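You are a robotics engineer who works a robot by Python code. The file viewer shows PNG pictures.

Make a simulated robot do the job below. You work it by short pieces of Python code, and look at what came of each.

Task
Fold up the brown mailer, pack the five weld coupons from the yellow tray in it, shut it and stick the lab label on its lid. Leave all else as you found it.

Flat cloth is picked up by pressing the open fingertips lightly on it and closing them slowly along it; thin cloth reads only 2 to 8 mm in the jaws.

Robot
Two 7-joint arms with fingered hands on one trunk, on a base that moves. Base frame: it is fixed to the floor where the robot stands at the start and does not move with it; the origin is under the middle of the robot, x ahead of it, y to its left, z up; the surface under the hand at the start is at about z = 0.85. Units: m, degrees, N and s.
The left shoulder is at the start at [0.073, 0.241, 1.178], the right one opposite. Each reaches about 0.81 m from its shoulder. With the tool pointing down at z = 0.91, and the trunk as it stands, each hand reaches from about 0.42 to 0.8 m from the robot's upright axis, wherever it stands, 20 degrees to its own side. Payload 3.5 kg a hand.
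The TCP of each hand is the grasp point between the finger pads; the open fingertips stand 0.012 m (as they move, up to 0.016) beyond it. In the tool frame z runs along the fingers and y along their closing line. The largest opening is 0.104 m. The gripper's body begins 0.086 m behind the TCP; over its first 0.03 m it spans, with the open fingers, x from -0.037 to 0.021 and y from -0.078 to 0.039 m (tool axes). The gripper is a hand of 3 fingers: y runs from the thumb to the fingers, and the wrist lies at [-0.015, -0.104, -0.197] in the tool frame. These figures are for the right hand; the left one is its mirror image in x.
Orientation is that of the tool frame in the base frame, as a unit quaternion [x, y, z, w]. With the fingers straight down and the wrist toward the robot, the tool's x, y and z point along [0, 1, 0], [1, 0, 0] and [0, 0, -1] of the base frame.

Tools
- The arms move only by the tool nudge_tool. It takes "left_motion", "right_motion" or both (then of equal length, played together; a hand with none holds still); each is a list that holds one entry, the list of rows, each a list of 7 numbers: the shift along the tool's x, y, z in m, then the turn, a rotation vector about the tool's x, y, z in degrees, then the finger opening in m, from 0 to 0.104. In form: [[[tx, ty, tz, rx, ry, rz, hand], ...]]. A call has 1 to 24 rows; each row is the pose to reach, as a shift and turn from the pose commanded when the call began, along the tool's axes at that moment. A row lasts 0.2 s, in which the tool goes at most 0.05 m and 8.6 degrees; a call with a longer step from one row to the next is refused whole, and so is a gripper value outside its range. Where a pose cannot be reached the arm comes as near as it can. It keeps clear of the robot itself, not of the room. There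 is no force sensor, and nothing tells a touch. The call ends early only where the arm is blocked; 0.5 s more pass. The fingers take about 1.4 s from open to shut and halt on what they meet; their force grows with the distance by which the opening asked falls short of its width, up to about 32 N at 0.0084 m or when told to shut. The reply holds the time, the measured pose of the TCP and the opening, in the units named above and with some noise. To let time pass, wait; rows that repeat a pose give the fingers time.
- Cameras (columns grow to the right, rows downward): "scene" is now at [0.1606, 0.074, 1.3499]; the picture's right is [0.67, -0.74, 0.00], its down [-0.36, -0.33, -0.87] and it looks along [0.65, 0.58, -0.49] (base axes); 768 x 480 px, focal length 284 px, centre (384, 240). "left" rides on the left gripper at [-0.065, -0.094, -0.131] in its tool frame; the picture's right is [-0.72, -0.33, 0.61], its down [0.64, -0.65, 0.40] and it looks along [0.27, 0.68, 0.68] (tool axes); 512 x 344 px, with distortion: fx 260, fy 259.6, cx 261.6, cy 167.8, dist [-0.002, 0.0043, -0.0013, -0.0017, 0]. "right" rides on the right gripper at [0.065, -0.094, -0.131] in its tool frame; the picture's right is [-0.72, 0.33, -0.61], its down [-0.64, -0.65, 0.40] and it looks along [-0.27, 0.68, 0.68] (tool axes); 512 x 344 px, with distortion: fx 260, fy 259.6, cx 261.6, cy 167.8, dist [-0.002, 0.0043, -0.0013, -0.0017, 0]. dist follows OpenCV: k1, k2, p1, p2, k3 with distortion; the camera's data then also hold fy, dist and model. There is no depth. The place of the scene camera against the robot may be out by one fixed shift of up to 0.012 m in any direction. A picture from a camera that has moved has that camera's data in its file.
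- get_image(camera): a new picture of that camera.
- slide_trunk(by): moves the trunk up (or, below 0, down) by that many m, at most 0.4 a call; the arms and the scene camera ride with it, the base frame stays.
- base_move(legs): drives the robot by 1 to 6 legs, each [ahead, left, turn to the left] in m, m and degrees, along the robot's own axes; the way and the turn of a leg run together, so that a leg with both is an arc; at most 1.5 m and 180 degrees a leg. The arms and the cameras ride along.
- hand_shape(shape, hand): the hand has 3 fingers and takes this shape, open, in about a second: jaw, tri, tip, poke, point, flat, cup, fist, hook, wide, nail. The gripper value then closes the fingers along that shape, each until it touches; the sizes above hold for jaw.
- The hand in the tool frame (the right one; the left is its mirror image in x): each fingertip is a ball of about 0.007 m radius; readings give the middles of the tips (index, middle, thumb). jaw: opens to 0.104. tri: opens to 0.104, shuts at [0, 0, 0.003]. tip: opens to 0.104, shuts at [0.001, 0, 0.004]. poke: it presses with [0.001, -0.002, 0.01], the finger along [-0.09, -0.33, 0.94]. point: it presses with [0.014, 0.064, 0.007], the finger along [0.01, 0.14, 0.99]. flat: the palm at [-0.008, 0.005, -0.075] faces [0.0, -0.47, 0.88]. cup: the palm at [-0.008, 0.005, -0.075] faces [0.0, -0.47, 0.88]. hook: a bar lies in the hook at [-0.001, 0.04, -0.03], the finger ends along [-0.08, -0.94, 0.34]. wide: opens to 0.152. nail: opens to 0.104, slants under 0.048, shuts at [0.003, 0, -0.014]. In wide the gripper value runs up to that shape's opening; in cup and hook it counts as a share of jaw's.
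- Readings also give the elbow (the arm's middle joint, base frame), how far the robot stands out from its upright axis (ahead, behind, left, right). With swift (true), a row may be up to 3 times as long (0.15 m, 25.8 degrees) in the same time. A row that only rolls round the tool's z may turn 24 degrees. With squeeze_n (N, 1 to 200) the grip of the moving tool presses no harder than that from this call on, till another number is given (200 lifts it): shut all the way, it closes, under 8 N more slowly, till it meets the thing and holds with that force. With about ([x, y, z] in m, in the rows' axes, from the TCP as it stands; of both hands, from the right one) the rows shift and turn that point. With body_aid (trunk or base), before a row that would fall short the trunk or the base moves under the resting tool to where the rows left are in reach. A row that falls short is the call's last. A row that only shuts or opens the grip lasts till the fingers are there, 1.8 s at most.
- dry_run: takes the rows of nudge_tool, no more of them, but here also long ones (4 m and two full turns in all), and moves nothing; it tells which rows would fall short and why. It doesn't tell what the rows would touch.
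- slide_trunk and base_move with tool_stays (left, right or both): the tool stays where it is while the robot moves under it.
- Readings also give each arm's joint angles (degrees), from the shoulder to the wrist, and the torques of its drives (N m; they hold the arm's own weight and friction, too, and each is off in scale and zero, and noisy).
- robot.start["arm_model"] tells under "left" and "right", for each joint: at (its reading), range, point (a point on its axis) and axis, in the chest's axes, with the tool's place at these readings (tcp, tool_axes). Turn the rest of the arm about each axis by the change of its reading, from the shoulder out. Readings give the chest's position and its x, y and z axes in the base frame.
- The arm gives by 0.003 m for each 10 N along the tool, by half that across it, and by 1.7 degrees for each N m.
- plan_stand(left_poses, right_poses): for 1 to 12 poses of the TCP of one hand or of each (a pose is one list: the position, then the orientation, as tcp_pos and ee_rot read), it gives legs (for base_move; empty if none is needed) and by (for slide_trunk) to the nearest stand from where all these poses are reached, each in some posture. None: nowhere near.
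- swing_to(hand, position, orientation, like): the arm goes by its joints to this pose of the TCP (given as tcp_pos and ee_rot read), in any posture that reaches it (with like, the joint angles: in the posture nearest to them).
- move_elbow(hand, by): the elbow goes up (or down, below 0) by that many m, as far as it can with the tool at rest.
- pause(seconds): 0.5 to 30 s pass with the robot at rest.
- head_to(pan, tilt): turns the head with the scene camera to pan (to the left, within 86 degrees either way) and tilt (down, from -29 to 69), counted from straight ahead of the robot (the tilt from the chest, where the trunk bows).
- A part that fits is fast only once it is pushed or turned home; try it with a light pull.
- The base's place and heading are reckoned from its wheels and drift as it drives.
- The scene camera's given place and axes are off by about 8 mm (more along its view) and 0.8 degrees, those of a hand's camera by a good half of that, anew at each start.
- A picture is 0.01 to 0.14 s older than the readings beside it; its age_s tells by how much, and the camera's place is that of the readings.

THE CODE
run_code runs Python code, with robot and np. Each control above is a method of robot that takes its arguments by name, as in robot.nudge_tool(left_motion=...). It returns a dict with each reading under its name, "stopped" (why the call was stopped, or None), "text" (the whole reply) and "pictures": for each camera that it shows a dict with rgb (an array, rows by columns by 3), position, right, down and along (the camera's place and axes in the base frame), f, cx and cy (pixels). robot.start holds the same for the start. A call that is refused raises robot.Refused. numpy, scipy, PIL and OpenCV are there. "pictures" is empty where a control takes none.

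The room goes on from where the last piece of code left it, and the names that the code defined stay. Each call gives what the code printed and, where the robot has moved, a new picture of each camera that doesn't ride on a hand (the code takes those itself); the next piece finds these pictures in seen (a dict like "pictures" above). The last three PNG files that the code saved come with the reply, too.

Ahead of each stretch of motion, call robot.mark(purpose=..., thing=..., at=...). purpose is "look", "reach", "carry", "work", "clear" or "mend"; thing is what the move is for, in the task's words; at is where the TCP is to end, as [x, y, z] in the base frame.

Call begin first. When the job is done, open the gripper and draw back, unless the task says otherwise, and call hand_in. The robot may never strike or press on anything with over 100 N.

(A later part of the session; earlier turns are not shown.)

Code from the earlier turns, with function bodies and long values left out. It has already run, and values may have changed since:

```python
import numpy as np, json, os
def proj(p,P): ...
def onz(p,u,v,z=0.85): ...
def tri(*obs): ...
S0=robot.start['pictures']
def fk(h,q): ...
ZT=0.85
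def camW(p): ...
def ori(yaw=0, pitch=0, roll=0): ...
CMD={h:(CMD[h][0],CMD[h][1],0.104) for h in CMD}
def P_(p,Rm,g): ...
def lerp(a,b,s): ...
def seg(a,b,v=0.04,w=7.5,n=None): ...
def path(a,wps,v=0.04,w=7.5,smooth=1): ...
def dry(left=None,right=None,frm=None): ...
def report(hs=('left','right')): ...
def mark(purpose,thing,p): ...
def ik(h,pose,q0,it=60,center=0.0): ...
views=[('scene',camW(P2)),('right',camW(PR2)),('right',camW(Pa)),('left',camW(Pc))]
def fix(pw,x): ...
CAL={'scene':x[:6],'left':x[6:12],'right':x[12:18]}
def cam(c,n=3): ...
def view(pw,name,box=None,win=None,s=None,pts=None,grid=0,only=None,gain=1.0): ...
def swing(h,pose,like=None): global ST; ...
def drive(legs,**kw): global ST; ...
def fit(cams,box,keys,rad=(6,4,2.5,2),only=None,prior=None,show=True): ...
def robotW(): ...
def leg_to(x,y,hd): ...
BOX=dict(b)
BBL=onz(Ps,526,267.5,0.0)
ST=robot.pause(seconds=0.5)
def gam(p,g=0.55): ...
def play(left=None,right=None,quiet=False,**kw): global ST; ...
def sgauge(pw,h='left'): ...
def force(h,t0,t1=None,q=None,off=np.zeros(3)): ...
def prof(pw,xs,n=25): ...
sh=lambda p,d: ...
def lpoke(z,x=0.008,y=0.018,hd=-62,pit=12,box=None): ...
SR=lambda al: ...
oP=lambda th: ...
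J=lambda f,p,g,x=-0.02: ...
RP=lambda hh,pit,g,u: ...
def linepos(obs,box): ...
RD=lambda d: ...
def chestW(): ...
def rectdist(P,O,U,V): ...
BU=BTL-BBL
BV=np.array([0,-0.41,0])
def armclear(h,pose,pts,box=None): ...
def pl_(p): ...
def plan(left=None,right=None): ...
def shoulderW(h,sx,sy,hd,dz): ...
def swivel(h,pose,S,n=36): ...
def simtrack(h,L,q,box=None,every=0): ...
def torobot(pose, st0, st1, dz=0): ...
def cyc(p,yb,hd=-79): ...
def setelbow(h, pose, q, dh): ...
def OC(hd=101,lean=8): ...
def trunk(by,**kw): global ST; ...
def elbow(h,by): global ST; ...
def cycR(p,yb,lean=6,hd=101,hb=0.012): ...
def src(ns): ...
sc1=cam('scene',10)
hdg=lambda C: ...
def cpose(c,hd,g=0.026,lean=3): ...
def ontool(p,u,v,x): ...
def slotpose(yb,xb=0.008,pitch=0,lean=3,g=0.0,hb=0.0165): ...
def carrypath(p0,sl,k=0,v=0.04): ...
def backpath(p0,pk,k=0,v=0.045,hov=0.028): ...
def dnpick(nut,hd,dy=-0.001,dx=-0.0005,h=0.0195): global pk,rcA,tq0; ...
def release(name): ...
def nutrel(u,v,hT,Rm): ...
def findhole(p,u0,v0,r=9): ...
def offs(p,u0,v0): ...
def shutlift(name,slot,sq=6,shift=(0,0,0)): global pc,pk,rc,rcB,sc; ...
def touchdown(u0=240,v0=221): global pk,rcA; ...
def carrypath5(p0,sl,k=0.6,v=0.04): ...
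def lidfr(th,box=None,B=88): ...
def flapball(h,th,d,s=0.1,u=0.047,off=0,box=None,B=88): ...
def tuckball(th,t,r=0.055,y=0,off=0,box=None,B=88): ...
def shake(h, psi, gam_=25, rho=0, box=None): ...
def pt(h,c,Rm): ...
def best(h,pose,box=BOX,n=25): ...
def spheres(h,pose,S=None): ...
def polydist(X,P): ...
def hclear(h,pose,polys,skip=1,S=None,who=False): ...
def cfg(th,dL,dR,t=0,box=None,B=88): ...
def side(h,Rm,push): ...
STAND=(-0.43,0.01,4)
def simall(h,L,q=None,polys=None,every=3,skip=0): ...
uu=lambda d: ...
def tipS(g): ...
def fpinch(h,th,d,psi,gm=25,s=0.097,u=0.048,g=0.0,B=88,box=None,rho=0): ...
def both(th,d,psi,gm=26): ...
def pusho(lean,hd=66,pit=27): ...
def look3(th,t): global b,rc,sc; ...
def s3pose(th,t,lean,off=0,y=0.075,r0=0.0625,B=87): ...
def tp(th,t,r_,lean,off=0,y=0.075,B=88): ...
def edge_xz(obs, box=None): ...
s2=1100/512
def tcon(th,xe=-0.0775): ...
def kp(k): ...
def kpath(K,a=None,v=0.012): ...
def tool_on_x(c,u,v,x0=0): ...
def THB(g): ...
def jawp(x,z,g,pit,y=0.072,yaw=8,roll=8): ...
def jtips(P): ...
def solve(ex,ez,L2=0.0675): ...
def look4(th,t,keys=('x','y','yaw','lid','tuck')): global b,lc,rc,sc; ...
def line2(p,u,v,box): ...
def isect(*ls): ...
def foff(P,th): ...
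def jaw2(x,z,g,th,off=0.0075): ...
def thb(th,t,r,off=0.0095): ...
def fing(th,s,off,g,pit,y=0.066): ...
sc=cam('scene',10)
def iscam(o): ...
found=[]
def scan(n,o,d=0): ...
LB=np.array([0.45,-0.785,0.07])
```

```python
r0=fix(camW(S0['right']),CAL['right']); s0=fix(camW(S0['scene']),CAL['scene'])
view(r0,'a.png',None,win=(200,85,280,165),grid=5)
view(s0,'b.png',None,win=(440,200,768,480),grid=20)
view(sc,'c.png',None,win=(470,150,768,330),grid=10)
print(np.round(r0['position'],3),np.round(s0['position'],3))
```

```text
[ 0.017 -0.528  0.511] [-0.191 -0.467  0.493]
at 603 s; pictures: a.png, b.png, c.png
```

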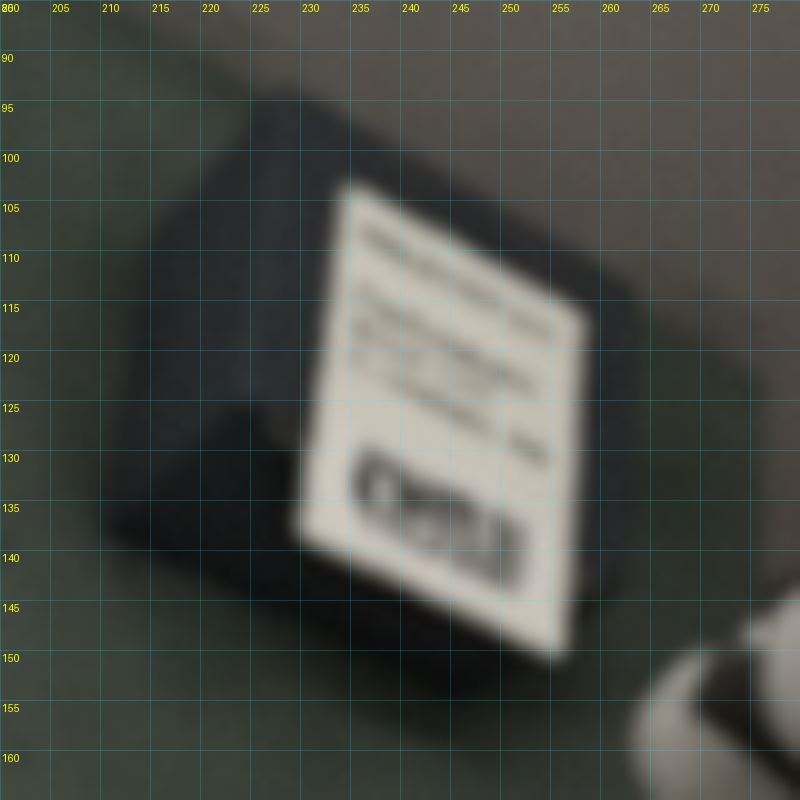

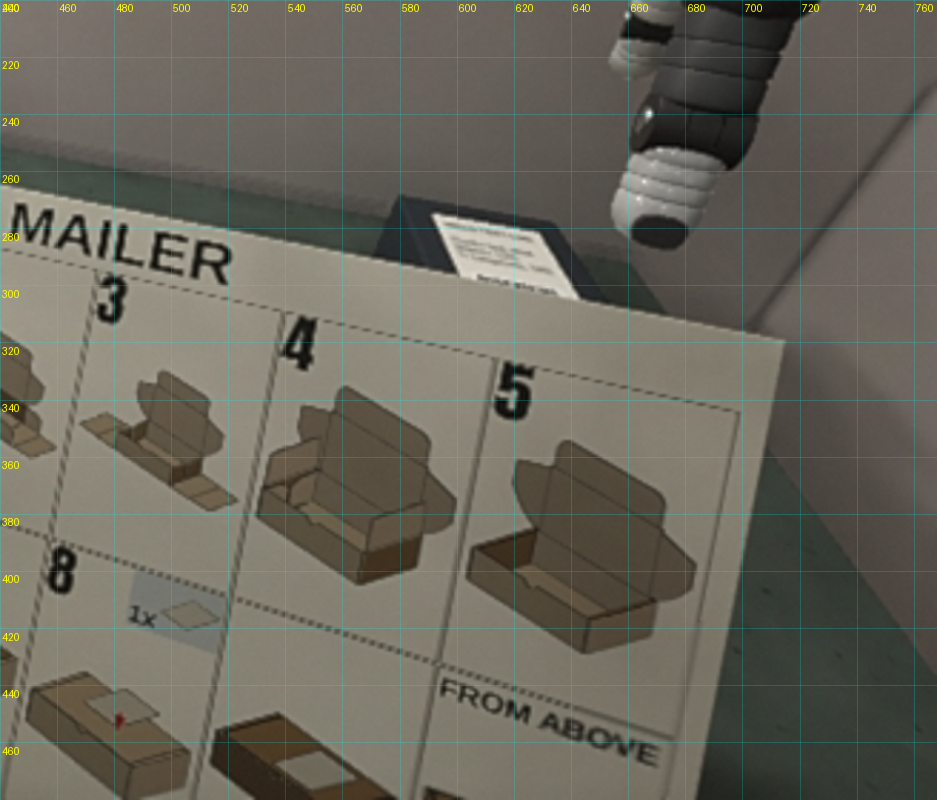

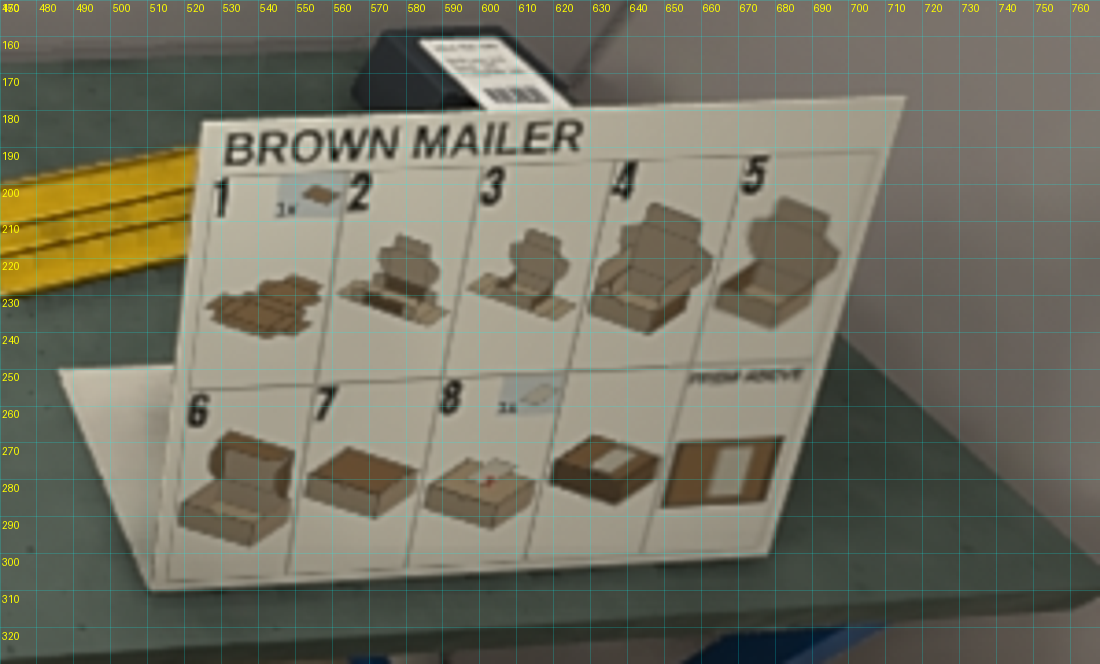

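```python
print('label FL',tri((r0,234.2,102.6),(sc,583.2,160.8),(s0,591,274.5)))
print('label FR',tri((r0,259.2,116.3),(sc,604.7,160),(s0,627.3,280.7)))
print('block FL top',tri((r0,226,94),(sc,573.8,158.2),(s0,580,268.5),(sc1,747,307)))
print('block near-left bottom',onz(r0,210.5,138.5,0),onz(sc1,721.5,359.5,0),'far-left bottom',onz(sc1,718,322,0),onz(r0,214,108,0))
for z in(0.07,0.08,0.09):
    print(z,[np.round(onz(r0,u,v,z)[:2],3).tolist() for u,v in((234.2,102.6),(259.2,116.3),(256.3,151.5),(229.3,138.7))])
print('board TR',tri((sc,715.5,176.3),(s0,714.5,319.5),(r0,587/s2,458/s2)),'BR',onz(sc,678,300.8,0),'BL',onz(sc,510.7,310,0),'foot',onz(sc,486,250.3,0),'TL',tri((sc,525,183),(sc,525,183.01)) if 0 else '')
print('bench right front',onz(sc,768,312,0),onz(sc,697,241,0),onz(r0,593/s2,255/s2,0))
```

```text
label FL (array([ 0.46242646, -0.73489792,  0.11021714]), [0.0086, 0.0086, 0.003])
label FR (array([ 0.45606237, -0.80288704,  0.11501499]), [0.0101, 0.0099, 0.0052])
block FL top (array([ 0.4898704 , -0.71431644,  0.10517079]), [0.0028, 0.012, 0.0026, 0.0134])
block near-left bottom [ 0.4343983  -0.74030925  0.        ] [ 0.44096262 -0.73440612  0.        ] far-left bottom [ 0.54735478 -0.73432228  0.        ] [ 0.54032198 -0.73529564  0.        ]
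0.07 [[0.522, -0.759], [0.523, -0.842], [0.4, -0.838], [0.4, -0.758]]
0.08 [[0.51, -0.754], [0.511, -0.835], [0.392, -0.831], [0.392, -0.753]]
0.09 [[0.499, -0.749], [0.5, -0.828], [0.383, -0.824], [0.383, -0.748]]
board TR (array([ 0.12558268, -0.71966892,  0.28050767]), [0.0149, 0.0055, 0.0115]) BR [-0.01710085 -0.7611996   0.        ] BL [-0.00620602 -0.33698497  0.        ] foot [ 0.18465092 -0.3407409   0.        ] TL 
bench right front [-0.06444823 -0.95386094  0.        ] [ 0.16742359 -0.97841275  0.        ] [ 0.63503048 -0.96341883  0.        ]
at 603 s; pictures: none, as the robot has not moved
```

```python
BV=np.array([0,-0.43,0.]); st0=robotW(); st1=(-0.26,-0.58,10)
GL=P_(np.array([0.415,-0.795,0.075]),ori(18,58),0.04)
TRV=P_(np.array([0.33,-0.85,0.39]),ori(15,55),0.04)
Rtr=torobot(TRV,st0,st1); print(np.round(Rtr[0],3))
c=CMD['right']; LR=path(c,[(c[0]+[-0.005,0,0.05],c[1],c[2]),(np.array([0.03,-0.02,0.26]),lerp(c,Rtr,0.4)[1],0.07),(np.array([0.07,-0.2,0.37]),lerp(c,Rtr,0.8)[1],0.05),Rtr],0.045,8,smooth=2)
SIM=None; q=simall('right',LR,every=3)
cl=CMD['left']; Lp=P_(np.array([0.04,0.31,0.29]),shake('left',72,42,0),cl[2])
LL=path(cl,[(cl[0]+[0.015,0.025,0.03],cl[1],cl[2]),Lp],0.03,8,smooth=1); ql=simall('left',LL,every=4)
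print('left wrist',np.round(Lp[0]+Lp[1]@[0.015,-0.104,-0.197],2))
SIM=(st1[0]-st0[0],st1[1]-st0[1],st1[2]-st0[2],0)
Ld=path(TRV,[P_(np.array([0.35,-0.855,0.22]),ori(16,57),0.04),P_(np.array([0.36,-0.825,0.10]),ori(18,58),0.04),P_(np.array([0.365,-0.81,0.08]),ori(18,58),0.04),GL],0.04,8)
q2=simall('right',Ld,q=q,every=2)
simall('left',[torobot(Lp,st1,st0)],q=ql,every=1)
SIM=None
```

```text
[ 0.107 -0.327  0.39 ]
    0 [0.    0.087 0.095] [ 26   5 -56  98  -9 -70  53] elb [-0.26 -0.22  0.21] 0.293 (9,)
    3 [0.01  0.045 0.176] [ 28  11 -53 115  -9 -78  50] elb [-0.25 -0.26  0.22] 0.279 (9,)
    6 [ 0.031 -0.025  0.258] [ 30  20 -47 129  -8 -81  47] elb [-0.24 -0.31  0.23] 0.271 (9,)
    9 [ 0.054 -0.128  0.326] [ 28  37 -33 138   0 -72  48] elb [-0.26 -0.39  0.27] 0.214 (9,)
    12 [ 0.083 -0.243  0.376] [ 16  57 -13 135   7 -49  53] elb [-0.31 -0.47  0.32] 0.14 (9,)
    14 [ 0.107 -0.327  0.39 ] [  4  63   2 124   7 -29  57] elb [-0.35 -0.5   0.35] 0.114 (9,)
right 15 {'cl': (9,), 'bd': np.float64(0.114), 'mg': 5, 'e': np.float64(0.0001), 'dq': 10}
    0 [0.143 0.154 0.078] [ 58  33 -90  61   5   8 130] elb [-0.2   0.4   0.33] 0.465 (9,)
    4 [0.114 0.214 0.159] [ 71  52 -99  89   9  -6 136] elb [-0.24  0.48  0.4 ] 0.519 (9,)
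    8 [0.065 0.278 0.246] [  96   70 -118  112   24  -17  129] elb [-0.3   0.53  0.48] 0.588 (9,)
    10 [0.04 0.31 0.29] [ 114   79 -128  120   41  -23  114] elb [-0.35  0.55  0.5 ] 0.626 (9,)
left 11 {'cl': (9,), 'bd': np.float64(0.465), 'mg': 19, 'e': np.float64(0.0001), 'dq': 9}
left wrist [-0.12  0.41  0.41]
    0 [ 0.334 -0.851  0.356] [  1  58   1 121   2 -24  56] elb [-0.11 -1.06  0.32] 0.088 (9,)
    2 [ 0.342 -0.853  0.288] [ -1  48   0 112  -6 -13  53] elb [-0.13 -1.03  0.28] 0.046 (9,)
    4 [ 0.35  -0.853  0.221] [  0  38  -1 100 -12  -1  50] elb [-0.13 -0.99  0.24] 0.05 (9,)
    6 [ 0.355 -0.84   0.16 ] [  2  29  -1  88 -16  10  45] elb [-0.13 -0.95  0.22] 0.066 (9,)
    8 [ 0.361 -0.823  0.103] [  7  21   0  73 -19  22  39] elb [-0.11 -0.91  0.2 ] 0.089 (9,)
    10 [ 0.39  -0.802  0.078] [ 16  17  -1  58 -20  28  35] elb [-0.07 -0.88  0.21] 0.073 (9,)
    11 [ 0.415 -0.795  0.075] [ 23  15  -1  48 -20  32  33] elb [-0.04 -0.87  0.22] 0.062 (9,)
right 12 {'cl': (9,), 'bd': np.float64(0.044), 'mg': 23, 'e': np.float64(0.0001), 'dq': 10}
    0 [ 0.186 -0.226  0.29 ] [ 114   79 -128  120   41  -23  114] elb [-0.23 -0.04  0.5 ] 0.085 (9,)
left 1 {'cl': (9,), 'bd': np.float64(0.085), 'mg': 19, 'e': np.float64(0.0001), 'dq': 0}
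at 603 s; pictures: none, as the robot has not moved
```

```python
def simel(h,L,q):
    out=[]
    for p in L:
        q,e,pts=ik(h,p,q); out.append(np.r_[pts[3],armclear(h,p,pts)[0],e,q[3],q[5]])
    o=np.array(out); return q,dict(ely=round(o[:,1].min(),3),bd=round(o[:,3].min(),3),e=round(o[:,4].max(),4),q4=(round(o[:,5].min()),round(o[:,5].max())),el_end=np.round(o[-1,:3],2),q=np.round(q).astype(int))
qn=np.array(ST['right_joint angles'])
for st1 in((-0.26,-0.58,10),(-0.25,-0.55,10),(-0.25,-0.55,0),(-0.26,-0.56,20)):
  for ty in(-0.78,-0.83):
    TRV=P_(np.array([0.40,ty,0.39]),ori(12,55),0.04); Rtr=torobot(TRV,st0,st1)
    SIM=None
    LR=path(c,[(c[0]+[-0.0,0,0.05],c[1],c[2]),(np.array([0.12,0.0,0.27]),lerp(c,Rtr,0.6)[1],0.07),Rtr],0.045,8,smooth=2)
    q,o1=simel('right',LR,qn)
    SIM=(st1[0]-st0[0],st1[1]-st0[1],st1[2]-st0[2],0)
    Ld=[TRV]+path(TRV,[P_(np.array([0.39,-0.86,0.33]),ori(12,56),0.04),P_(np.array([0.37,-0.86,0.21]),ori(16,57),0.04),P_(np.array([0.36,-0.825,0.10]),ori(18,58),0.04),P_(np.array([0.365,-0.81,0.08]),ori(18,58),0.04),GL],0.04,8)
    q2,o2=simel('right',Ld,q); SIM=None
    print(st1,ty,np.round(Rtr[0],2),'\n  ',o1,'\n  ',o2)
```

```text
(-0.26, -0.58, 10) -0.78 [ 0.19 -0.27  0.39] 
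   {'ely': np.float64(-0.444), 'bd': np.float64(0.12), 'e': np.float64(0.0), 'q4': (98, 117), 'el_end': array([-0.25, -0.44,  0.32]), 'q': array([ 34,  49, -25, 112,   0, -39,  54])} 
   {'ely': np.float64(-1.036), 'bd': np.float64(0.056), 'e': np.float64(0.0001), 'q4': (48, 112), 'el_end': array([-0.04, -0.86,  0.22]), 'q': array([ 23,  13,   4,  48, -29,  33,  37])}
(-0.26, -0.58, 10) -0.83 [ 0.18 -0.32  0.39] 
   {'ely': np.float64(-0.471), 'bd': np.float64(0.101), 'e': np.float64(0.0), 'q4': (98, 119), 'el_end': array([-0.28, -0.47,  0.34]), 'q': array([ 30,  57, -20, 110,   4, -32,  56])} 
   {'ely': np.float64(-1.042), 'bd': np.float64(0.056), 'e': np.float64(0.0001), 'q4': (48, 110), 'el_end': array([-0.04, -0.86,  0.22]), 'q': array([ 23,  13,   3,  48, -27,  32,  37])}
(-0.25, -0.55, 10) -0.78 [ 0.17 -0.29  0.39] 
   {'ely': np.float64(-0.465), 'bd': np.float64(0.108), 'e': np.float64(0.0), 'q4': (98, 119), 'el_end': array([-0.28, -0.46,  0.33]), 'q': array([ 29,  55, -21, 114,   2, -36,  56])} 
   {'ely': np.float64(-1.022), 'bd': np.float64(0.055), 'e': np.float64(0.0001), 'q4': (49, 114), 'el_end': array([-0.04, -0.85,  0.22]), 'q': array([ 20,  17,   2,  49, -25,  33,  39])}
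(-0.25, -0.55, 10) -0.83 [ 0.17 -0.34  0.39] 
   {'ely': np.float64(-0.488), 'bd': np.float64(0.092), 'e': np.float64(0.0), 'q4': (98, 120), 'el_end': array([-0.3 , -0.49,  0.35]), 'q': array([ 23,  62, -15, 111,   5, -28,  59])} 
   {'ely': np.float64(-1.03), 'bd': np.float64(0.056), 'e': np.float64(0.0001), 'q4': (49, 111), 'el_end': array([-0.04, -0.86,  0.22]), 'q': array([ 20,  18,   1,  49, -24,  33,  38])}
(-0.25, -0.55, 0) -0.78 [ 0.22 -0.18  0.39] 
   {'ely': np.float64(-0.404), 'bd': np.float64(0.178), 'e': np.float64(0.0), 'q4': (98, 112), 'el_end': array([-0.21, -0.4 ,  0.32]), 'q': array([ 44,  40, -33, 103,   6, -33,  46])} 
   {'ely': np.float64(-1.005), 'bd': np.float64(0.053), 'e': np.float64(0.0001), 'q4': (25, 103), 'el_end': array([-0.02, -0.85,  0.26]), 'q': array([ 38,  12, -18,  25, -11,  42,  29])}
(-0.25, -0.55, 0) -0.83 [ 0.22 -0.23  0.39] 
   {'ely': np.float64(-0.434), 'bd': np.float64(0.145), 'e': np.float64(0.0), 'q4': (98, 113), 'el_end': array([-0.23, -0.43,  0.33]), 'q': array([ 43,  48, -32, 101,  12, -26,  45])} 
   {'ely': np.float64(-1.009), 'bd': np.float64(0.054), 'e': np.float64(0.0001), 'q4': (25, 101), 'el_end': array([-0.02, -0.85,  0.26]), 'q': array([ 39,  12, -20,  25,  -9,  42,  29])}
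(-0.26, -0.56, 20) -0.78 [ 0.12 -0.39  0.39] 
   {'ely': np.float64(-0.506), 'bd': np.float64(0.088), 'e': np.float64(0.0001), 'q4': (98, 127), 'el_end': array([-0.35, -0.51,  0.37]), 'q': array([  5,  67,   0, 120,  -6, -38,  72])} 
   {'ely': np.float64(-1.036), 'bd': np.float64(0.05), 'e': np.float64(0.0001), 'q4': (59, 120), 'el_end': array([-0.05, -0.84,  0.2 ]), 'q': array([ 10,  16,  20,  59, -36,  33,  46])}
(-0.26, -0.56, 20) -0.83 [ 0.11 -0.44  0.39] 
   {'ely': np.float64(-0.517), 'bd': np.float64(0.084), 'e': np.float64(0.0001), 'q4': (98, 128), 'el_end': array([-0.38, -0.52,  0.38]), 'q': array([-14,  70,  18, 117,  -5, -29,  76])} 
   {'ely': np.float64(-1.048), 'bd': np.float64(0.051), 'e': np.float64(0.0001), 'q4': (59, 117), 'el_end': array([-0.05, -0.85,  0.2 ]), 'q': array([ 10,  17,  19,  59, -34,  32,  46])}
at 603 s; pictures: none, as the robot has not moved
```

```python
view(gam(sc,0.7),'a.png',None,win=(520,290,768,480),grid=20)
print(ZT)
```

```text
0.85
at 603 s; pictures: a.png
```

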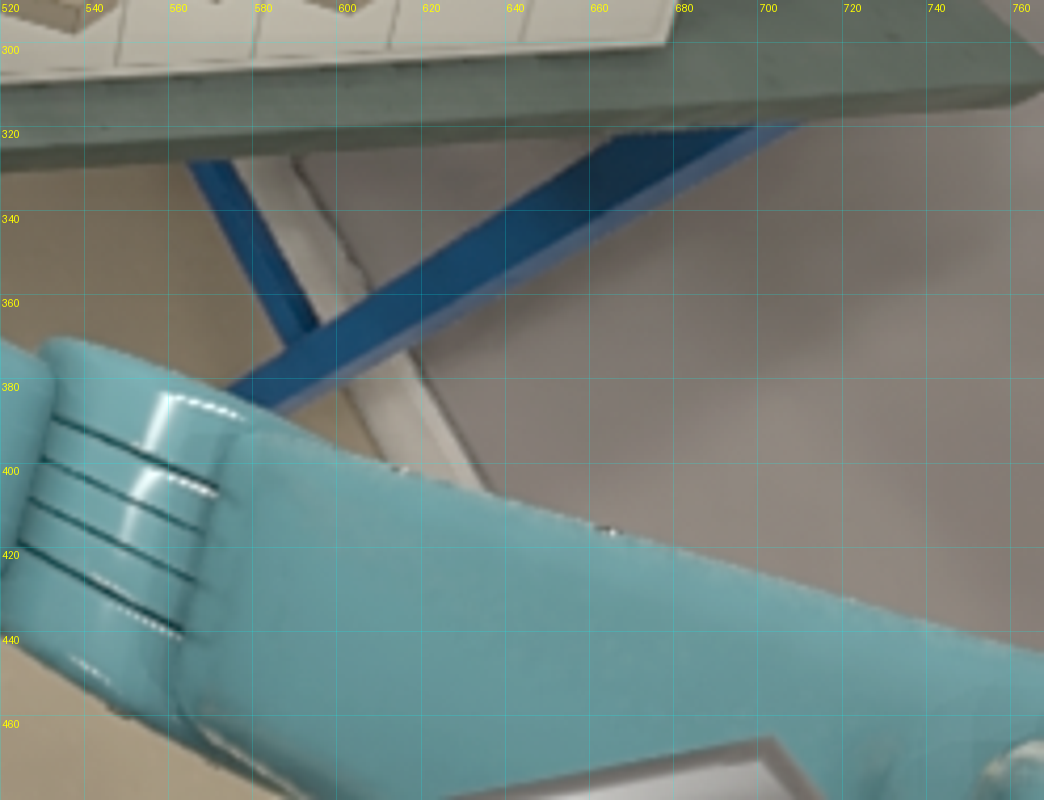

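```python
print('skirting foot',onz(sc,612,398,-0.85),onz(sc,602,381,-0.85),onz(sc,577,329,-0.85))
for st1 in((-0.25,-0.56,8),(-0.25,-0.55,12)):
  for dh in(0,-0.04,-0.08):
    TRV=P_(np.array([0.25,-0.85,0.215]),ori(15,50),0.05); Rtr=torobot(TRV,st0,st1)
    SIM=None
    LR=path(c,[(c[0]+[-0.0,0,0.05],c[1],c[2]),(np.array([0.02,0.0,0.19]),lerp(c,Rtr,0.5)[1],0.07),Rtr],0.045,8,smooth=2)
    q,o1=simel('right',LR,qn)
    if dh: q=setelbow('right',Rtr,q,dh)
    SIM=(st1[0]-st0[0],st1[1]-st0[1],st1[2]-st0[2],0)
    Ld=[TRV]+path(TRV,[P_(np.array([0.33,-0.84,0.13]),ori(18,56),0.04),P_(np.array([0.365,-0.81,0.08]),ori(18,58),0.04),GL],0.04,8)
    q2,o2=simel('right',Ld,q); SIM=None
    print(st1,dh,np.round(Rtr[0],2),'\n  ',o1,np.round(q),'\n  ',o2)
```

```text
skirting foot [-0.0530641 -1.0954732 -0.85     ] [ 0.0213325  -1.09411697 -0.85      ] [ 0.28613594 -1.11980787 -0.85      ]
(-0.25, -0.56, 8) 0 [ 0.03 -0.32  0.22] 
   {'ely': np.float64(-0.493), 'bd': np.float64(0.065), 'e': np.float64(0.0002), 'q4': (98, 131), 'el_end': array([-0.43, -0.49,  0.33]), 'q': array([-25,  59,  -1, 121, -59, -21, 111])} [-25.  59.  -1. 121. -59. -21. 111.] 
   {'ely': np.float64(-1.059), 'bd': np.float64(0.035), 'e': np.float64(0.0002), 'q4': (47, 121), 'el_end': array([-0.04, -0.82,  0.21]), 'q': array([ 25,   5,  25,  47, -61,  41,  51])}
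(-0.25, -0.56, 8) -0.04 [ 0.03 -0.32  0.22] 
   {'ely': np.float64(-0.493), 'bd': np.float64(0.065), 'e': np.float64(0.0002), 'q4': (98, 131), 'el_end': array([-0.43, -0.49,  0.33]), 'q': array([-25,  59,  -1, 121, -59, -21, 111])} [-25.  47.   6. 121. -38. -12.  83.] 
   {'ely': np.float64(-1.029), 'bd': np.float64(0.038), 'e': np.float64(0.0002), 'q4': (47, 121), 'el_end': array([-0.04, -0.83,  0.21]), 'q': array([ 24,   9,  15,  47, -48,  38,  47])}
(-0.25, -0.56, 8) -0.08 [ 0.03 -0.32  0.22] 
   {'ely': np.float64(-0.493), 'bd': np.float64(0.065), 'e': np.float64(0.0002), 'q4': (98, 131), 'el_end': array([-0.43, -0.49,  0.33]), 'q': array([-25,  59,  -1, 121, -59, -21, 111])} [-22.  35.  12. 121.  27. -10.  10.] 
   {'ely': np.float64(-0.985), 'bd': np.float64(0.038), 'e': np.float64(0.0001), 'q4': (47, 121), 'el_end': array([-0.03, -0.9 ,  0.24]), 'q': array([ 26,  26, -29,  47,  21,  33,  15])}
(-0.25, -0.55, 12) 0 [ 0.   -0.36  0.22] 
   {'ely': np.float64(-0.521), 'bd': np.float64(0.083), 'e': np.float64(0.0002), 'q4': (98, 134), 'el_end': array([-0.42, -0.52,  0.4 ]), 'q': array([-45,  73,   6, 122, -71, -37, 133])} [-45.  73.   6. 122. -71. -37. 133.] 
   {'ely': np.float64(-1.074), 'bd': np.float64(0.038), 'e': np.float64(0.0136), 'q4': (52, 122), 'el_end': array([ 0.01, -0.93,  0.29]), 'q': array([  37,   43,  -74,   52, -102,  -48,  172])}
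(-0.25, -0.55, 12) -0.04 [ 0.   -0.36  0.22] 
   {'ely': np.float64(-0.521), 'bd': np.float64(0.083), 'e': np.float64(0.0002), 'q4': (98, 134), 'el_end': array([-0.42, -0.52,  0.4 ]), 'q': array([-45,  73,   6, 122, -71, -37, 133])} [-40.  60.  10. 122. -69. -24. 124.] 
   {'ely': np.float64(-1.057), 'bd': np.float64(0.038), 'e': np.float64(0.0136), 'q4': (52, 122), 'el_end': array([ 0.01, -0.93,  0.29]), 'q': array([  37,   43,  -74,   52, -102,  -48,  172])}
(-0.25, -0.55, 12) -0.08 [ 0.   -0.36  0.22] 
   {'ely': np.float64(-0.521), 'bd': np.float64(0.083), 'e': np.float64(0.0002), 'q4': (98, 134), 'el_end': array([-0.42, -0.52,  0.4 ]), 'q': array([-45,  73,   6, 122, -71, -37, 133])} [-36.  51.  13. 122. -62. -15. 111.] 
   {'ely': np.float64(-1.034), 'bd': np.float64(0.029), 'e': np.float64(0.0001), 'q4': (52, 122), 'el_end': array([-0.04, -0.8 ,  0.21]), 'q': array([ 21,   7,  30,  52, -63,  42,  55])}
at 603 s; pictures: none, as the robot has not moved
```

```python
def jpath(h,qa,qb,n=12):
    cp,cR=chestW(); out=[]
    for s in np.linspace(0,1,n):
        p,Rm,pts,ax=fk(h,qa+(qb-qa)*s); P=(cR@p+cp,cR@Rm,0.05); pw=pts@cR.T+cp; out.append(np.r_[P[0],armclear(h,P,pw)[0]])
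    return np.array(out)
UPP=(np.array([0.03,0.075,0.21]),ori(14,25,6),0.06)
LR=path(c,[(c[0]+[0,0,0.04],c[1],c[2]),UPP],0.04,8,smooth=1); qU,o=simel('right',LR,qn); print(o)
for st1 in((-0.25,-0.57,8),(-0.25,-0.59,10)):
  TRV=P_(np.array([0.40,-0.83,0.39]),ori(12,55),0.04); Rtr=torobot(TRV,st0,st1)
  for dh in(-0.05,-0.08,-0.10):
    SIM=None
    q,o1=simel('right',seg(UPP,Rtr),qU); q=setelbow('right',Rtr,q,dh); J=jpath('right',qU,q)
    SIM=(st1[0]-st0[0],st1[1]-st0[1],st1[2]-st0[2],0)
    Ld=[TRV]+path(TRV,[P_(np.array([0.39,-0.86,0.33]),ori(12,56),0.04),P_(np.array([0.37,-0.86,0.21]),ori(16,57),0.04),P_(np.array([0.36,-0.825,0.10]),ori(18,58),0.04),P_(np.array([0.365,-0.81,0.08]),ori(18,58),0.04),GL],0.04,8)
    q2,o2=simel('right',Ld,q); _,o0=simel('right',[TRV],q); SIM=None
    print(st1,dh,np.round(Rtr[0],2),np.round(q),'swing bd',round(J[:,3].min(),3),o0['el_end'],'\n  ',o2)
print(np.round(J,2))
```

```text
{'ely': np.float64(-0.228), 'bd': np.float64(0.279), 'e': np.float64(0.0), 'q4': (99, 111), 'el_end': array([-0.24, -0.23,  0.22]), 'q': array([ 31,   6, -55, 111, -16, -77,  52])}
(-0.25, -0.57, 8) -0.05 [ 0.18 -0.3   0.39] [ 25.  42.  -6. 110.  20. -34.  25.] swing bd 0.088 [-0.04 -0.99  0.28] 
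   {'ely': np.float64(-0.996), 'bd': np.float64(0.056), 'e': np.float64(0.0001), 'q4': (48, 110), 'el_end': array([-0.04, -0.89,  0.23]), 'q': array([ 24,  23, -21,  48,  10,  31,  19])}
(-0.25, -0.57, 8) -0.08 [ 0.18 -0.3   0.39] [ 25.  29.   4. 110.  28. -40.   5.] swing bd 0.096 [-0.03 -0.94  0.25] 
   {'ely': np.float64(-0.992), 'bd': np.float64(0.056), 'e': np.float64(0.0001), 'q4': (48, 110), 'el_end': array([-0.03, -0.91,  0.24]), 'q': array([ 28,  28, -36,  48,  33,  34,   8])}
(-0.25, -0.57, 8) -0.1 [ 0.18 -0.3   0.39] [ 27.  17.  13. 110.  32. -46. -11.] swing bd 0.105 [-0.02 -0.88  0.23] 
   {'ely': np.float64(-1.016), 'bd': np.float64(0.056), 'e': np.float64(0.0002), 'q4': (48, 110), 'el_end': array([-0.01, -0.92,  0.26]), 'q': array([ 32,  32, -51,  48,  51,  37,   1])}
(-0.25, -0.59, 10) -0.05 [ 0.17 -0.3   0.39] [ 23.  41.  -4. 113.  16. -37.  27.] swing bd 0.087 [-0.03 -1.    0.28] 
   {'ely': np.float64(-1.005), 'bd': np.float64(0.056), 'e': np.float64(0.0001), 'q4': (53, 113), 'el_end': array([-0.04, -0.9 ,  0.22]), 'q': array([ 21,  20, -15,  53,   5,  28,  19])}
(-0.25, -0.59, 10) -0.08 [ 0.17 -0.3   0.39] [ 23.  29.   4. 113.  23. -41.   9.] swing bd 0.094 [-0.03 -0.95  0.25] 
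   {'ely': np.float64(-0.993), 'bd': np.float64(0.056), 'e': np.float64(0.0001), 'q4': (53, 113), 'el_end': array([-0.03, -0.92,  0.23]), 'q': array([ 23,  25, -27,  53,  26,  30,   8])}
(-0.25, -0.59, 10) -0.1 [ 0.17 -0.3   0.39] [ 25.  17.  13. 113.  28. -47.  -8.] swing bd 0.104 [-0.02 -0.9   0.23] 
   {'ely': np.float64(-1.009), 'bd': np.float64(0.056), 'e': np.float64(0.0002), 'q4': (53, 113), 'el_end': array([-0.02, -0.94,  0.24]), 'q': array([ 27,  31, -42,  53,  48,  34,  -2])}
[[ 0.03  0.07  0.21  0.28]
 [ 0.05  0.05  0.22  0.28]
 [ 0.07  0.03  0.23  0.27]
 [ 0.09  0.    0.24  0.27]
 [ 0.11 -0.03  0.26  0.27]
 [ 0.13 -0.06  0.27  0.24]
 [ 0.15 -0.09  0.29  0.21]
 [ 0.16 -0.13  0.31  0.18]
 [ 0.17 -0.17  0.33  0.15]
 [ 0.17 -0.21  0.35  0.12]
 [ 0.17 -0.26  0.37  0.1 ]
 [ 0.17 -0.3   0.39  0.11]]
at 603 s; pictures: none, as the robot has not moved
```

```python
GL=P_(np.array([0.415,-0.80,0.075]),ori(14,58),0.04)
for st1 in((-0.25,-0.55,6),(-0.25,-0.57,6),(-0.24,-0.55,10)):
  TRV=P_(np.array([0.44,-0.82,0.39]),ori(5,55),0.04); Rtr=torobot(TRV,st0,st1)
  for dh in(-0.06,-0.08,-0.10):
    SIM=None
    q,o1=simel('right',seg(UPP,Rtr),qU); q=setelbow('right',Rtr,q,dh); J=jpath('right',qU,q)
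    SIM=(st1[0]-st0[0],st1[1]-st0[1],st1[2]-st0[2],0)
    Ld=[TRV]+path(TRV,[P_(np.array([0.44,-0.84,0.33]),ori(4,56),0.04),P_(np.array([0.42,-0.845,0.21]),ori(6,57),0.04),P_(np.array([0.365,-0.825,0.11]),ori(12,58),0.04),P_(np.array([0.365,-0.812,0.08]),ori(14,58),0.04),GL],0.04,8)
    q2,o2=simel('right',Ld,q); _,o0=simel('right',[TRV],q); SIM=None
    print(st1,dh,np.round(Rtr[0],2),np.round(q),'swing bd',round(J[:,3].min(),3),o0['el_end'],'\n  ',o2)
```

```text
(-0.25, -0.55, 6) -0.06 [ 0.23 -0.29  0.39] [ 34.  23.  -1. 100.  15. -38.   9.] swing bd 0.12 [-0.01 -0.89  0.26] 
   {'ely': np.float64(-0.912), 'bd': np.float64(0.061), 'e': np.float64(0.0001), 'q4': (46, 100), 'el_end': array([-0.04, -0.88,  0.23]), 'q': array([ 26,  22, -23,  46,  16,  31,  14])}
(-0.25, -0.55, 6) -0.08 [ 0.23 -0.29  0.39] [ 36.   8.  13. 100.  21. -44. -15.] swing bd 0.123 [ 0.   -0.82  0.25] 
   {'ely': np.float64(-0.944), 'bd': np.float64(0.061), 'e': np.float64(0.0002), 'q4': (46, 100), 'el_end': array([-0.03, -0.9 ,  0.25]), 'q': array([ 30,  28, -43,  46,  43,  35,   2])}
(-0.25, -0.55, 6) -0.1 [ 0.23 -0.29  0.39] [ 36.   8.  13. 100.  21. -44. -15.] swing bd 0.123 [ 0.   -0.82  0.25] 
   {'ely': np.float64(-0.944), 'bd': np.float64(0.061), 'e': np.float64(0.0002), 'q4': (46, 100), 'el_end': array([-0.03, -0.9 ,  0.25]), 'q': array([ 30,  28, -43,  46,  43,  35,   2])}
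(-0.25, -0.57, 6) -0.06 [ 0.23 -0.27  0.39] [ 34.  19.  -1. 101.  12. -40.   7.] swing bd 0.13 [-0.   -0.89  0.25] 
   {'ely': np.float64(-0.918), 'bd': np.float64(0.064), 'e': np.float64(0.0001), 'q4': (48, 101), 'el_end': array([-0.04, -0.89,  0.23]), 'q': array([ 26,  20, -21,  48,  15,  29,  12])}
(-0.25, -0.57, 6) -0.08 [ 0.23 -0.27  0.39] [ 35.   7.  10. 101.  16. -43. -11.] swing bd 0.13 [ 0.   -0.83  0.24] 
   {'ely': np.float64(-0.939), 'bd': np.float64(0.064), 'e': np.float64(0.0002), 'q4': (48, 101), 'el_end': array([-0.03, -0.9 ,  0.24]), 'q': array([ 28,  24, -35,  48,  36,  32,   2])}
(-0.25, -0.57, 6) -0.1 [ 0.23 -0.27  0.39] [ 35.   7.  10. 101.  16. -43. -11.] swing bd 0.13 [ 0.   -0.83  0.24] 
   {'ely': np.float64(-0.939), 'bd': np.float64(0.064), 'e': np.float64(0.0002), 'q4': (48, 101), 'el_end': array([-0.03, -0.9 ,  0.24]), 'q': array([ 28,  24, -35,  48,  36,  32,   2])}
(-0.24, -0.55, 10) -0.06 [ 0.2  -0.34  0.39] [ 27.  33.   0. 107.  12. -39.  20.] swing bd 0.083 [-0.   -0.92  0.26] 
   {'ely': np.float64(-0.922), 'bd': np.float64(0.059), 'e': np.float64(0.0001), 'q4': (56, 107), 'el_end': array([-0.05, -0.88,  0.21]), 'q': array([16, 22, -9, 56,  4, 28, 19])}
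(-0.24, -0.55, 10) -0.08 [ 0.2  -0.34  0.39] [ 28.  23.   8. 107.  17. -42.   4.] swing bd 0.091 [ 0.   -0.88  0.24] 
   {'ely': np.float64(-0.92), 'bd': np.float64(0.067), 'e': np.float64(0.0), 'q4': (56, 107), 'el_end': array([-0.04, -0.89,  0.22]), 'q': array([ 18,  27, -19,  56,  23,  29,   9])}
(-0.24, -0.55, 10) -0.1 [ 0.2  -0.34  0.39] [ 31.   9.  18. 107.  21. -47. -15.] swing bd 0.103 [ 0.01 -0.81  0.23] 
   {'ely': np.float64(-0.949), 'bd': np.float64(0.057), 'e': np.float64(0.0002), 'q4': (56, 107), 'el_end': array([-0.03, -0.91,  0.24]), 'q': array([ 21,  33, -34,  56,  46,  33,  -3])}
at 603 s; pictures: none, as the robot has not moved
```

```python
st1=(-0.245,-0.565,8)
TRV=P_(np.array([0.44,-0.82,0.39]),ori(5,55),0.05); Rtr=torobot(TRV,st0,st1)
UPP=(np.array([0.03,0.075,0.21]),ori(14,25,6),0.05)
LR=path(c,[(c[0]+[0,0,0.04],c[1],c[2]),UPP],0.03,8,smooth=1)
cl=CMD['left']; Lp=P_(np.array([0.10,0.29,0.26]),shake('left',72,38,0),cl[2])
LL=path(cl,[(cl[0]+[0.015,0.025,0.03],cl[1],cl[2]),Lp],0.04,8,smooth=1); ql=simall('left',LL,every=0); print(np.round(ql),len(LL),len(LR))
print('left at label stand',np.round(torobot(Lp,st1,st0)[0],3))
r=dry(LL,LR)
if 'every row' in r['text']:
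    mark('clear','mailer',UPP[0]); play(LL,LR)
    qU=np.array(ST['right_joint angles']); q,o1=simel('right',seg(UPP,Rtr),qU); q=setelbow('right',Rtr,q,-0.065); J=jpath('right',qU,q); print(np.round(q),J[:,3].min())
    sc=cam('scene',6); rc=cam('right',4); lc=cam('left',4)
    b=fit([sc,rc,lc],cfg(90,90,90,90,B=90),['x','y','yaw','lid'],rad=(4,2.5,2))
    view(gam(rc,0.6),'r.png'); view(gam(lc,0.6),'l.png')
```

```text
left 8 {'cl': (9,), 'bd': np.float64(0.465), 'mg': 31, 'e': np.float64(0.0001), 'dq': 9}
[  96.   67. -116.  106.   24.  -16.  133.] 8 6
left at label stand [ 0.274 -0.242  0.26 ]
every row is in reach
left fingertips at the last pose, as now bent (base frame): [[0.148, 0.88, 1.111], [0.11, 0.908, 1.132], [0.121, 0.9, 1.14]]
right fingertips at the last pose, as now bent (base frame): [[0.198, 0.689, 1.08], [0.207, 0.674, 1.078], [0.121, 0.631, 1.036]]
left tcp [0.1016 0.2896 0.2605] err mm [ 1.6 -0.4  0.5] rot [-0.1  0.2 -0.1] g 0.0 q [97.6, 66.4, -117.5, 105.4, 24.6, -15.7, 132.9]
   tips tool [[-0.0018, 0.0005, 0.0025], [0.0088, -0.0043, -0.0468], [-0.0063, -0.0033, -0.041]] 
   tips W [[0.1034, 0.2871, 0.2604], [0.0796, 0.326, 0.2824], [0.0865, 0.3139, 0.2907]] tq [10.63, -0.43, 5.61, -0.39, -0.22, 0.37, -0.04] elb [-0.29  0.52  0.48]
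right tcp [0.0297 0.0755 0.2121] err mm [-0.3  0.5  2.1] rot [-0.   0.3  0.2] g 0.0491 q [31.5, 5.9, -55.2, 111.5, -15.3, -77.3, 51.9]
   tips tool [[0.0061, 0.0309, 0.0041], [-0.011, 0.0319, 0.0043], [0.0005, -0.0324, 0.0036]] 
   tips W [[0.0573, 0.0877, 0.2219], [0.0624, 0.0714, 0.2203], [0.0021, 0.0708, 0.1954]] tq [6.62, -2.41, 2.04, 6.18, -0.47, 0.73, 0.09] elb [-0.24 -0.23  0.23]
[ 31.  24.   0. 104.  12. -41.  12.] 0.11055862358522076
{'x': 0.0693, 'y': 0.0252, 'yaw': 7.8, 'lid': 93.4} n [234, 177, 78] med 0.48
at 605 s; pictures: scene, r.png, l.png
```

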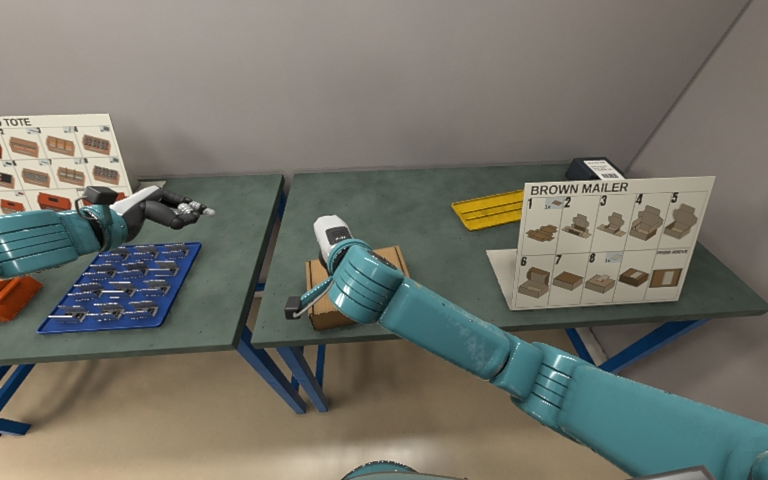

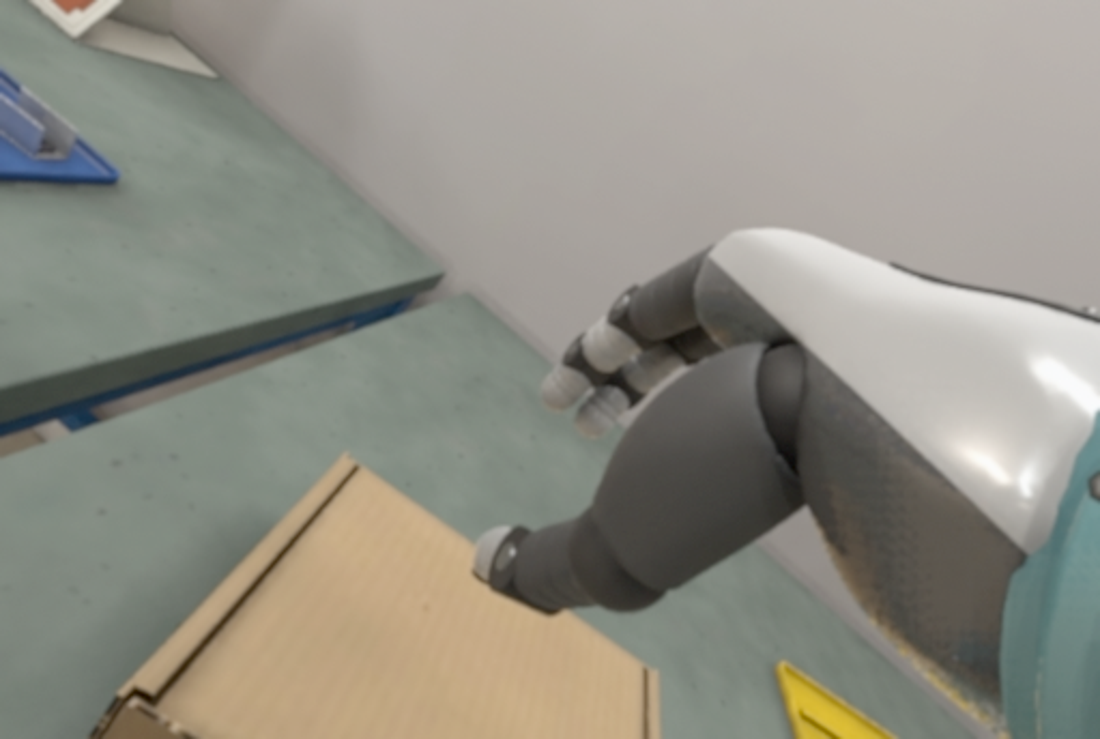

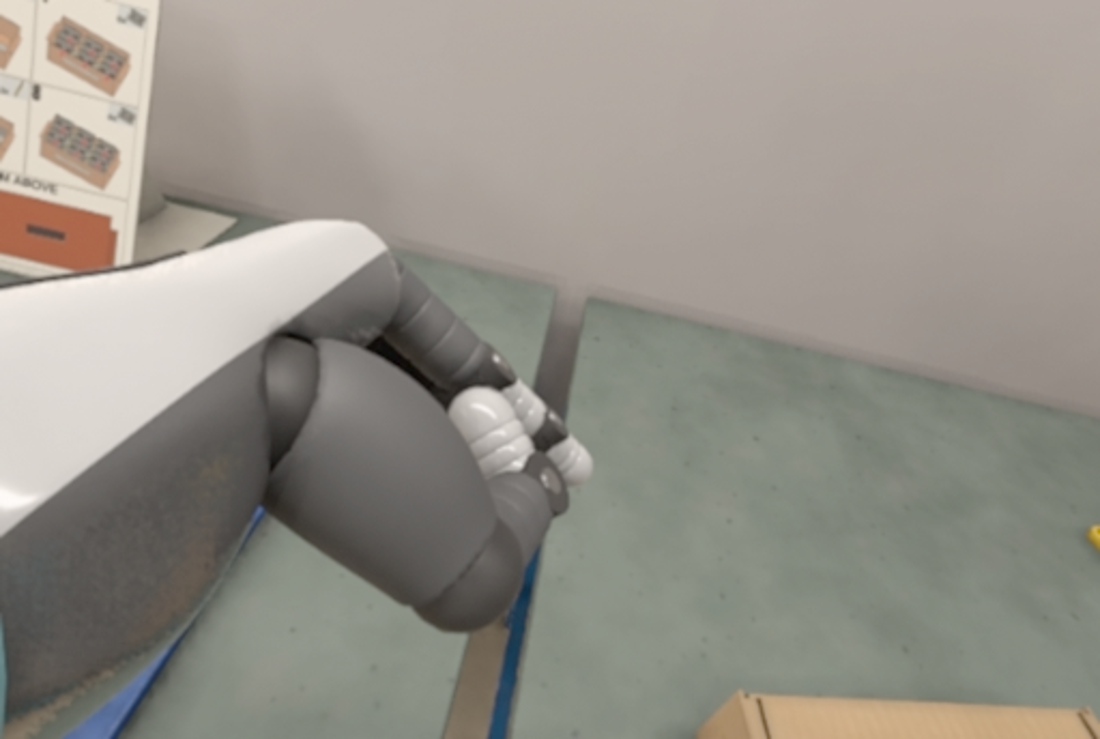

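```python
BOX.update(x=0.0703,y=0.0252,yaw=7.7); BOXSHUT=cfg(92,90,90,90,B=90)
mark('reach','lab label',Rtr[0]); swing('right',Rtr,like=q)
st0=robotW()
for s in np.linspace(0,1,9):
    stx=tuple(np.array(st0)+(np.array(st1)-np.array(st0))*s); SIM=(stx[0]-st0[0],stx[1]-st0[1],stx[2]-st0[2],0); o=[]
    for h in('right','left'):
        P=torobot(CMD[h],stx,st0); qq,e,pts=ik(h,P,ST[h+'_joint angles']); o.append((round(armclear(h,P,pts)[0],3),np.round(pts[3],2).tolist()))
    print(round(s,2),o)
SIM=None; print(leg_to(*st1))
```

```text
right tcp [ 0.2146 -0.2999  0.3899] err mm [-0.3  0.8 -0.1] rot [-0.   0.1  0.2] g 0.0501 q [31.6, 24.6, -0.6, 104.2, 12.2, -40.6, 12.7]
   tips tool [[0.0055, 0.0321, 0.0041], [-0.011, 0.0319, 0.0043], [-0.0005, -0.033, 0.0029]] 
   tips W [[0.2364, -0.2943, 0.4138], [0.2365, -0.3108, 0.4135], [0.198, -0.3005, 0.3612]] tq [7.9, 3.8, 2.02, 6.13, -0.11, 0.96, 0.16] elb [-0.23 -0.35  0.26]
0.0 [(np.float64(0.115), [-0.23, -0.35, 0.25]), (np.float64(0.597), [-0.29, 0.52, 0.48])]
0.12 [(np.float64(0.124), [-0.2, -0.42, 0.25]), (np.float64(0.529), [-0.27, 0.45, 0.48])]
0.25 [(np.float64(0.113), [-0.17, -0.49, 0.25]), (np.float64(0.462), [-0.25, 0.38, 0.48])]
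0.38 [(np.float64(0.105), [-0.14, -0.56, 0.25]), (np.float64(0.395), [-0.23, 0.31, 0.48])]
0.5 [(np.float64(0.102), [-0.12, -0.63, 0.25]), (np.float64(0.33), [-0.21, 0.24, 0.48])]
0.62 [(np.float64(0.097), [-0.09, -0.69, 0.25]), (np.float64(0.266), [-0.19, 0.17, 0.48])]
0.75 [(np.float64(0.08), [-0.06, -0.76, 0.25]), (np.float64(0.206), [-0.17, 0.1, 0.48])]
0.88 [(np.float64(0.071), [-0.03, -0.83, 0.25]), (np.float64(0.152), [-0.15, 0.03, 0.48])]
1.0 [(np.float64(0.099), [0.0, -0.9, 0.25]), (np.float64(0.114), [-0.13, -0.04, 0.48])]
[0.14399285086464075, -0.594645977800256, 4.989999999999998]
at 607 s; pictures: scene
```

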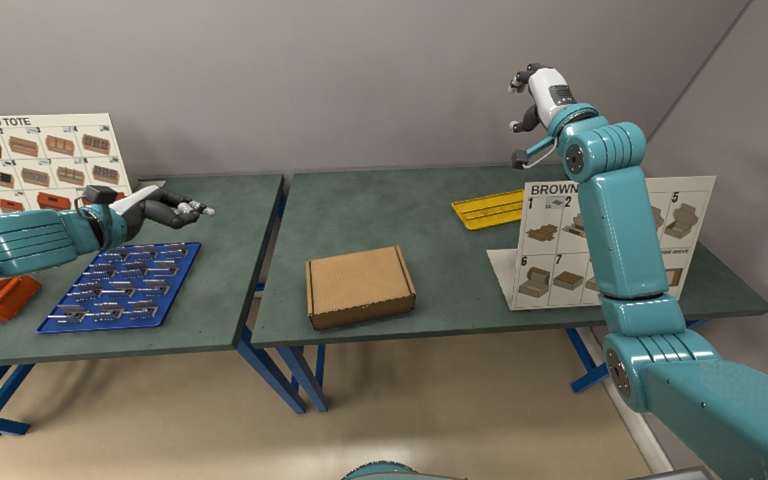

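```python
REFB=cam('scene',8)
mark('reach','lab label',TRV[0]); drive([leg_to(*st1)]); report()
sc=cam('scene',10); rc=cam('right',6); lc=cam('left',4)
view(gam(rc,0.7),'r.png'); print(proj(sc,[0.45,-0.795,0.075]))
u,v=proj(sc,[0.45,-0.795,0.075]).astype(int); view(gam(sc,0.7),'s.png',None,win=(u-60,v-45,u+60,v+45),grid=10)
```

```text
stopped None [] [0.1472, -0.0483, 29.4] robot W [-0.248 -0.573  0.   ]
left tcp [ 0.2739 -0.2452  0.2607] err mm [ 1.8 -0.4  0.3] rot [-0.1  0.2 -0.2] g 0.0 q [99.1, 66.3, -119.1, 105.5, 23.6, -15.4, 134.3]
   tips tool [[-0.002, 0.0007, 0.0027], [0.0088, -0.0043, -0.0468], [-0.0063, -0.0033, -0.041]] 
   tips W [[0.2762, -0.2478, 0.2606], [0.249, -0.2108, 0.2827], [0.2568, -0.2223, 0.291]] tq [10.09, -0.33, 6.02, -0.28, -0.3, 0.24, 0.0] elb [-0.13 -0.04  0.48]
right tcp [ 0.4341 -0.8244  0.3891] err mm [-0.4  0.8 -0.1] rot [-0.   0.1  0.2] g 0.0501 q [31.6, 24.5, -0.6, 104.2, 12.1, -40.7, 12.8]
   tips tool [[0.0055, 0.0321, 0.0041], [-0.011, 0.0319, 0.0043], [-0.0005, -0.033, 0.0029]] 
   tips W [[0.4554, -0.817, 0.4129], [0.4569, -0.8335, 0.4127], [0.4175, -0.8263, 0.3605]] tq [8.56, 3.74, 2.03, 6.0, 0.04, 1.21, 0.07] elb [-0.01 -0.9   0.25]
[463.62739345 220.84140406]
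at 611 s; pictures: scene, r.png, s.png
```

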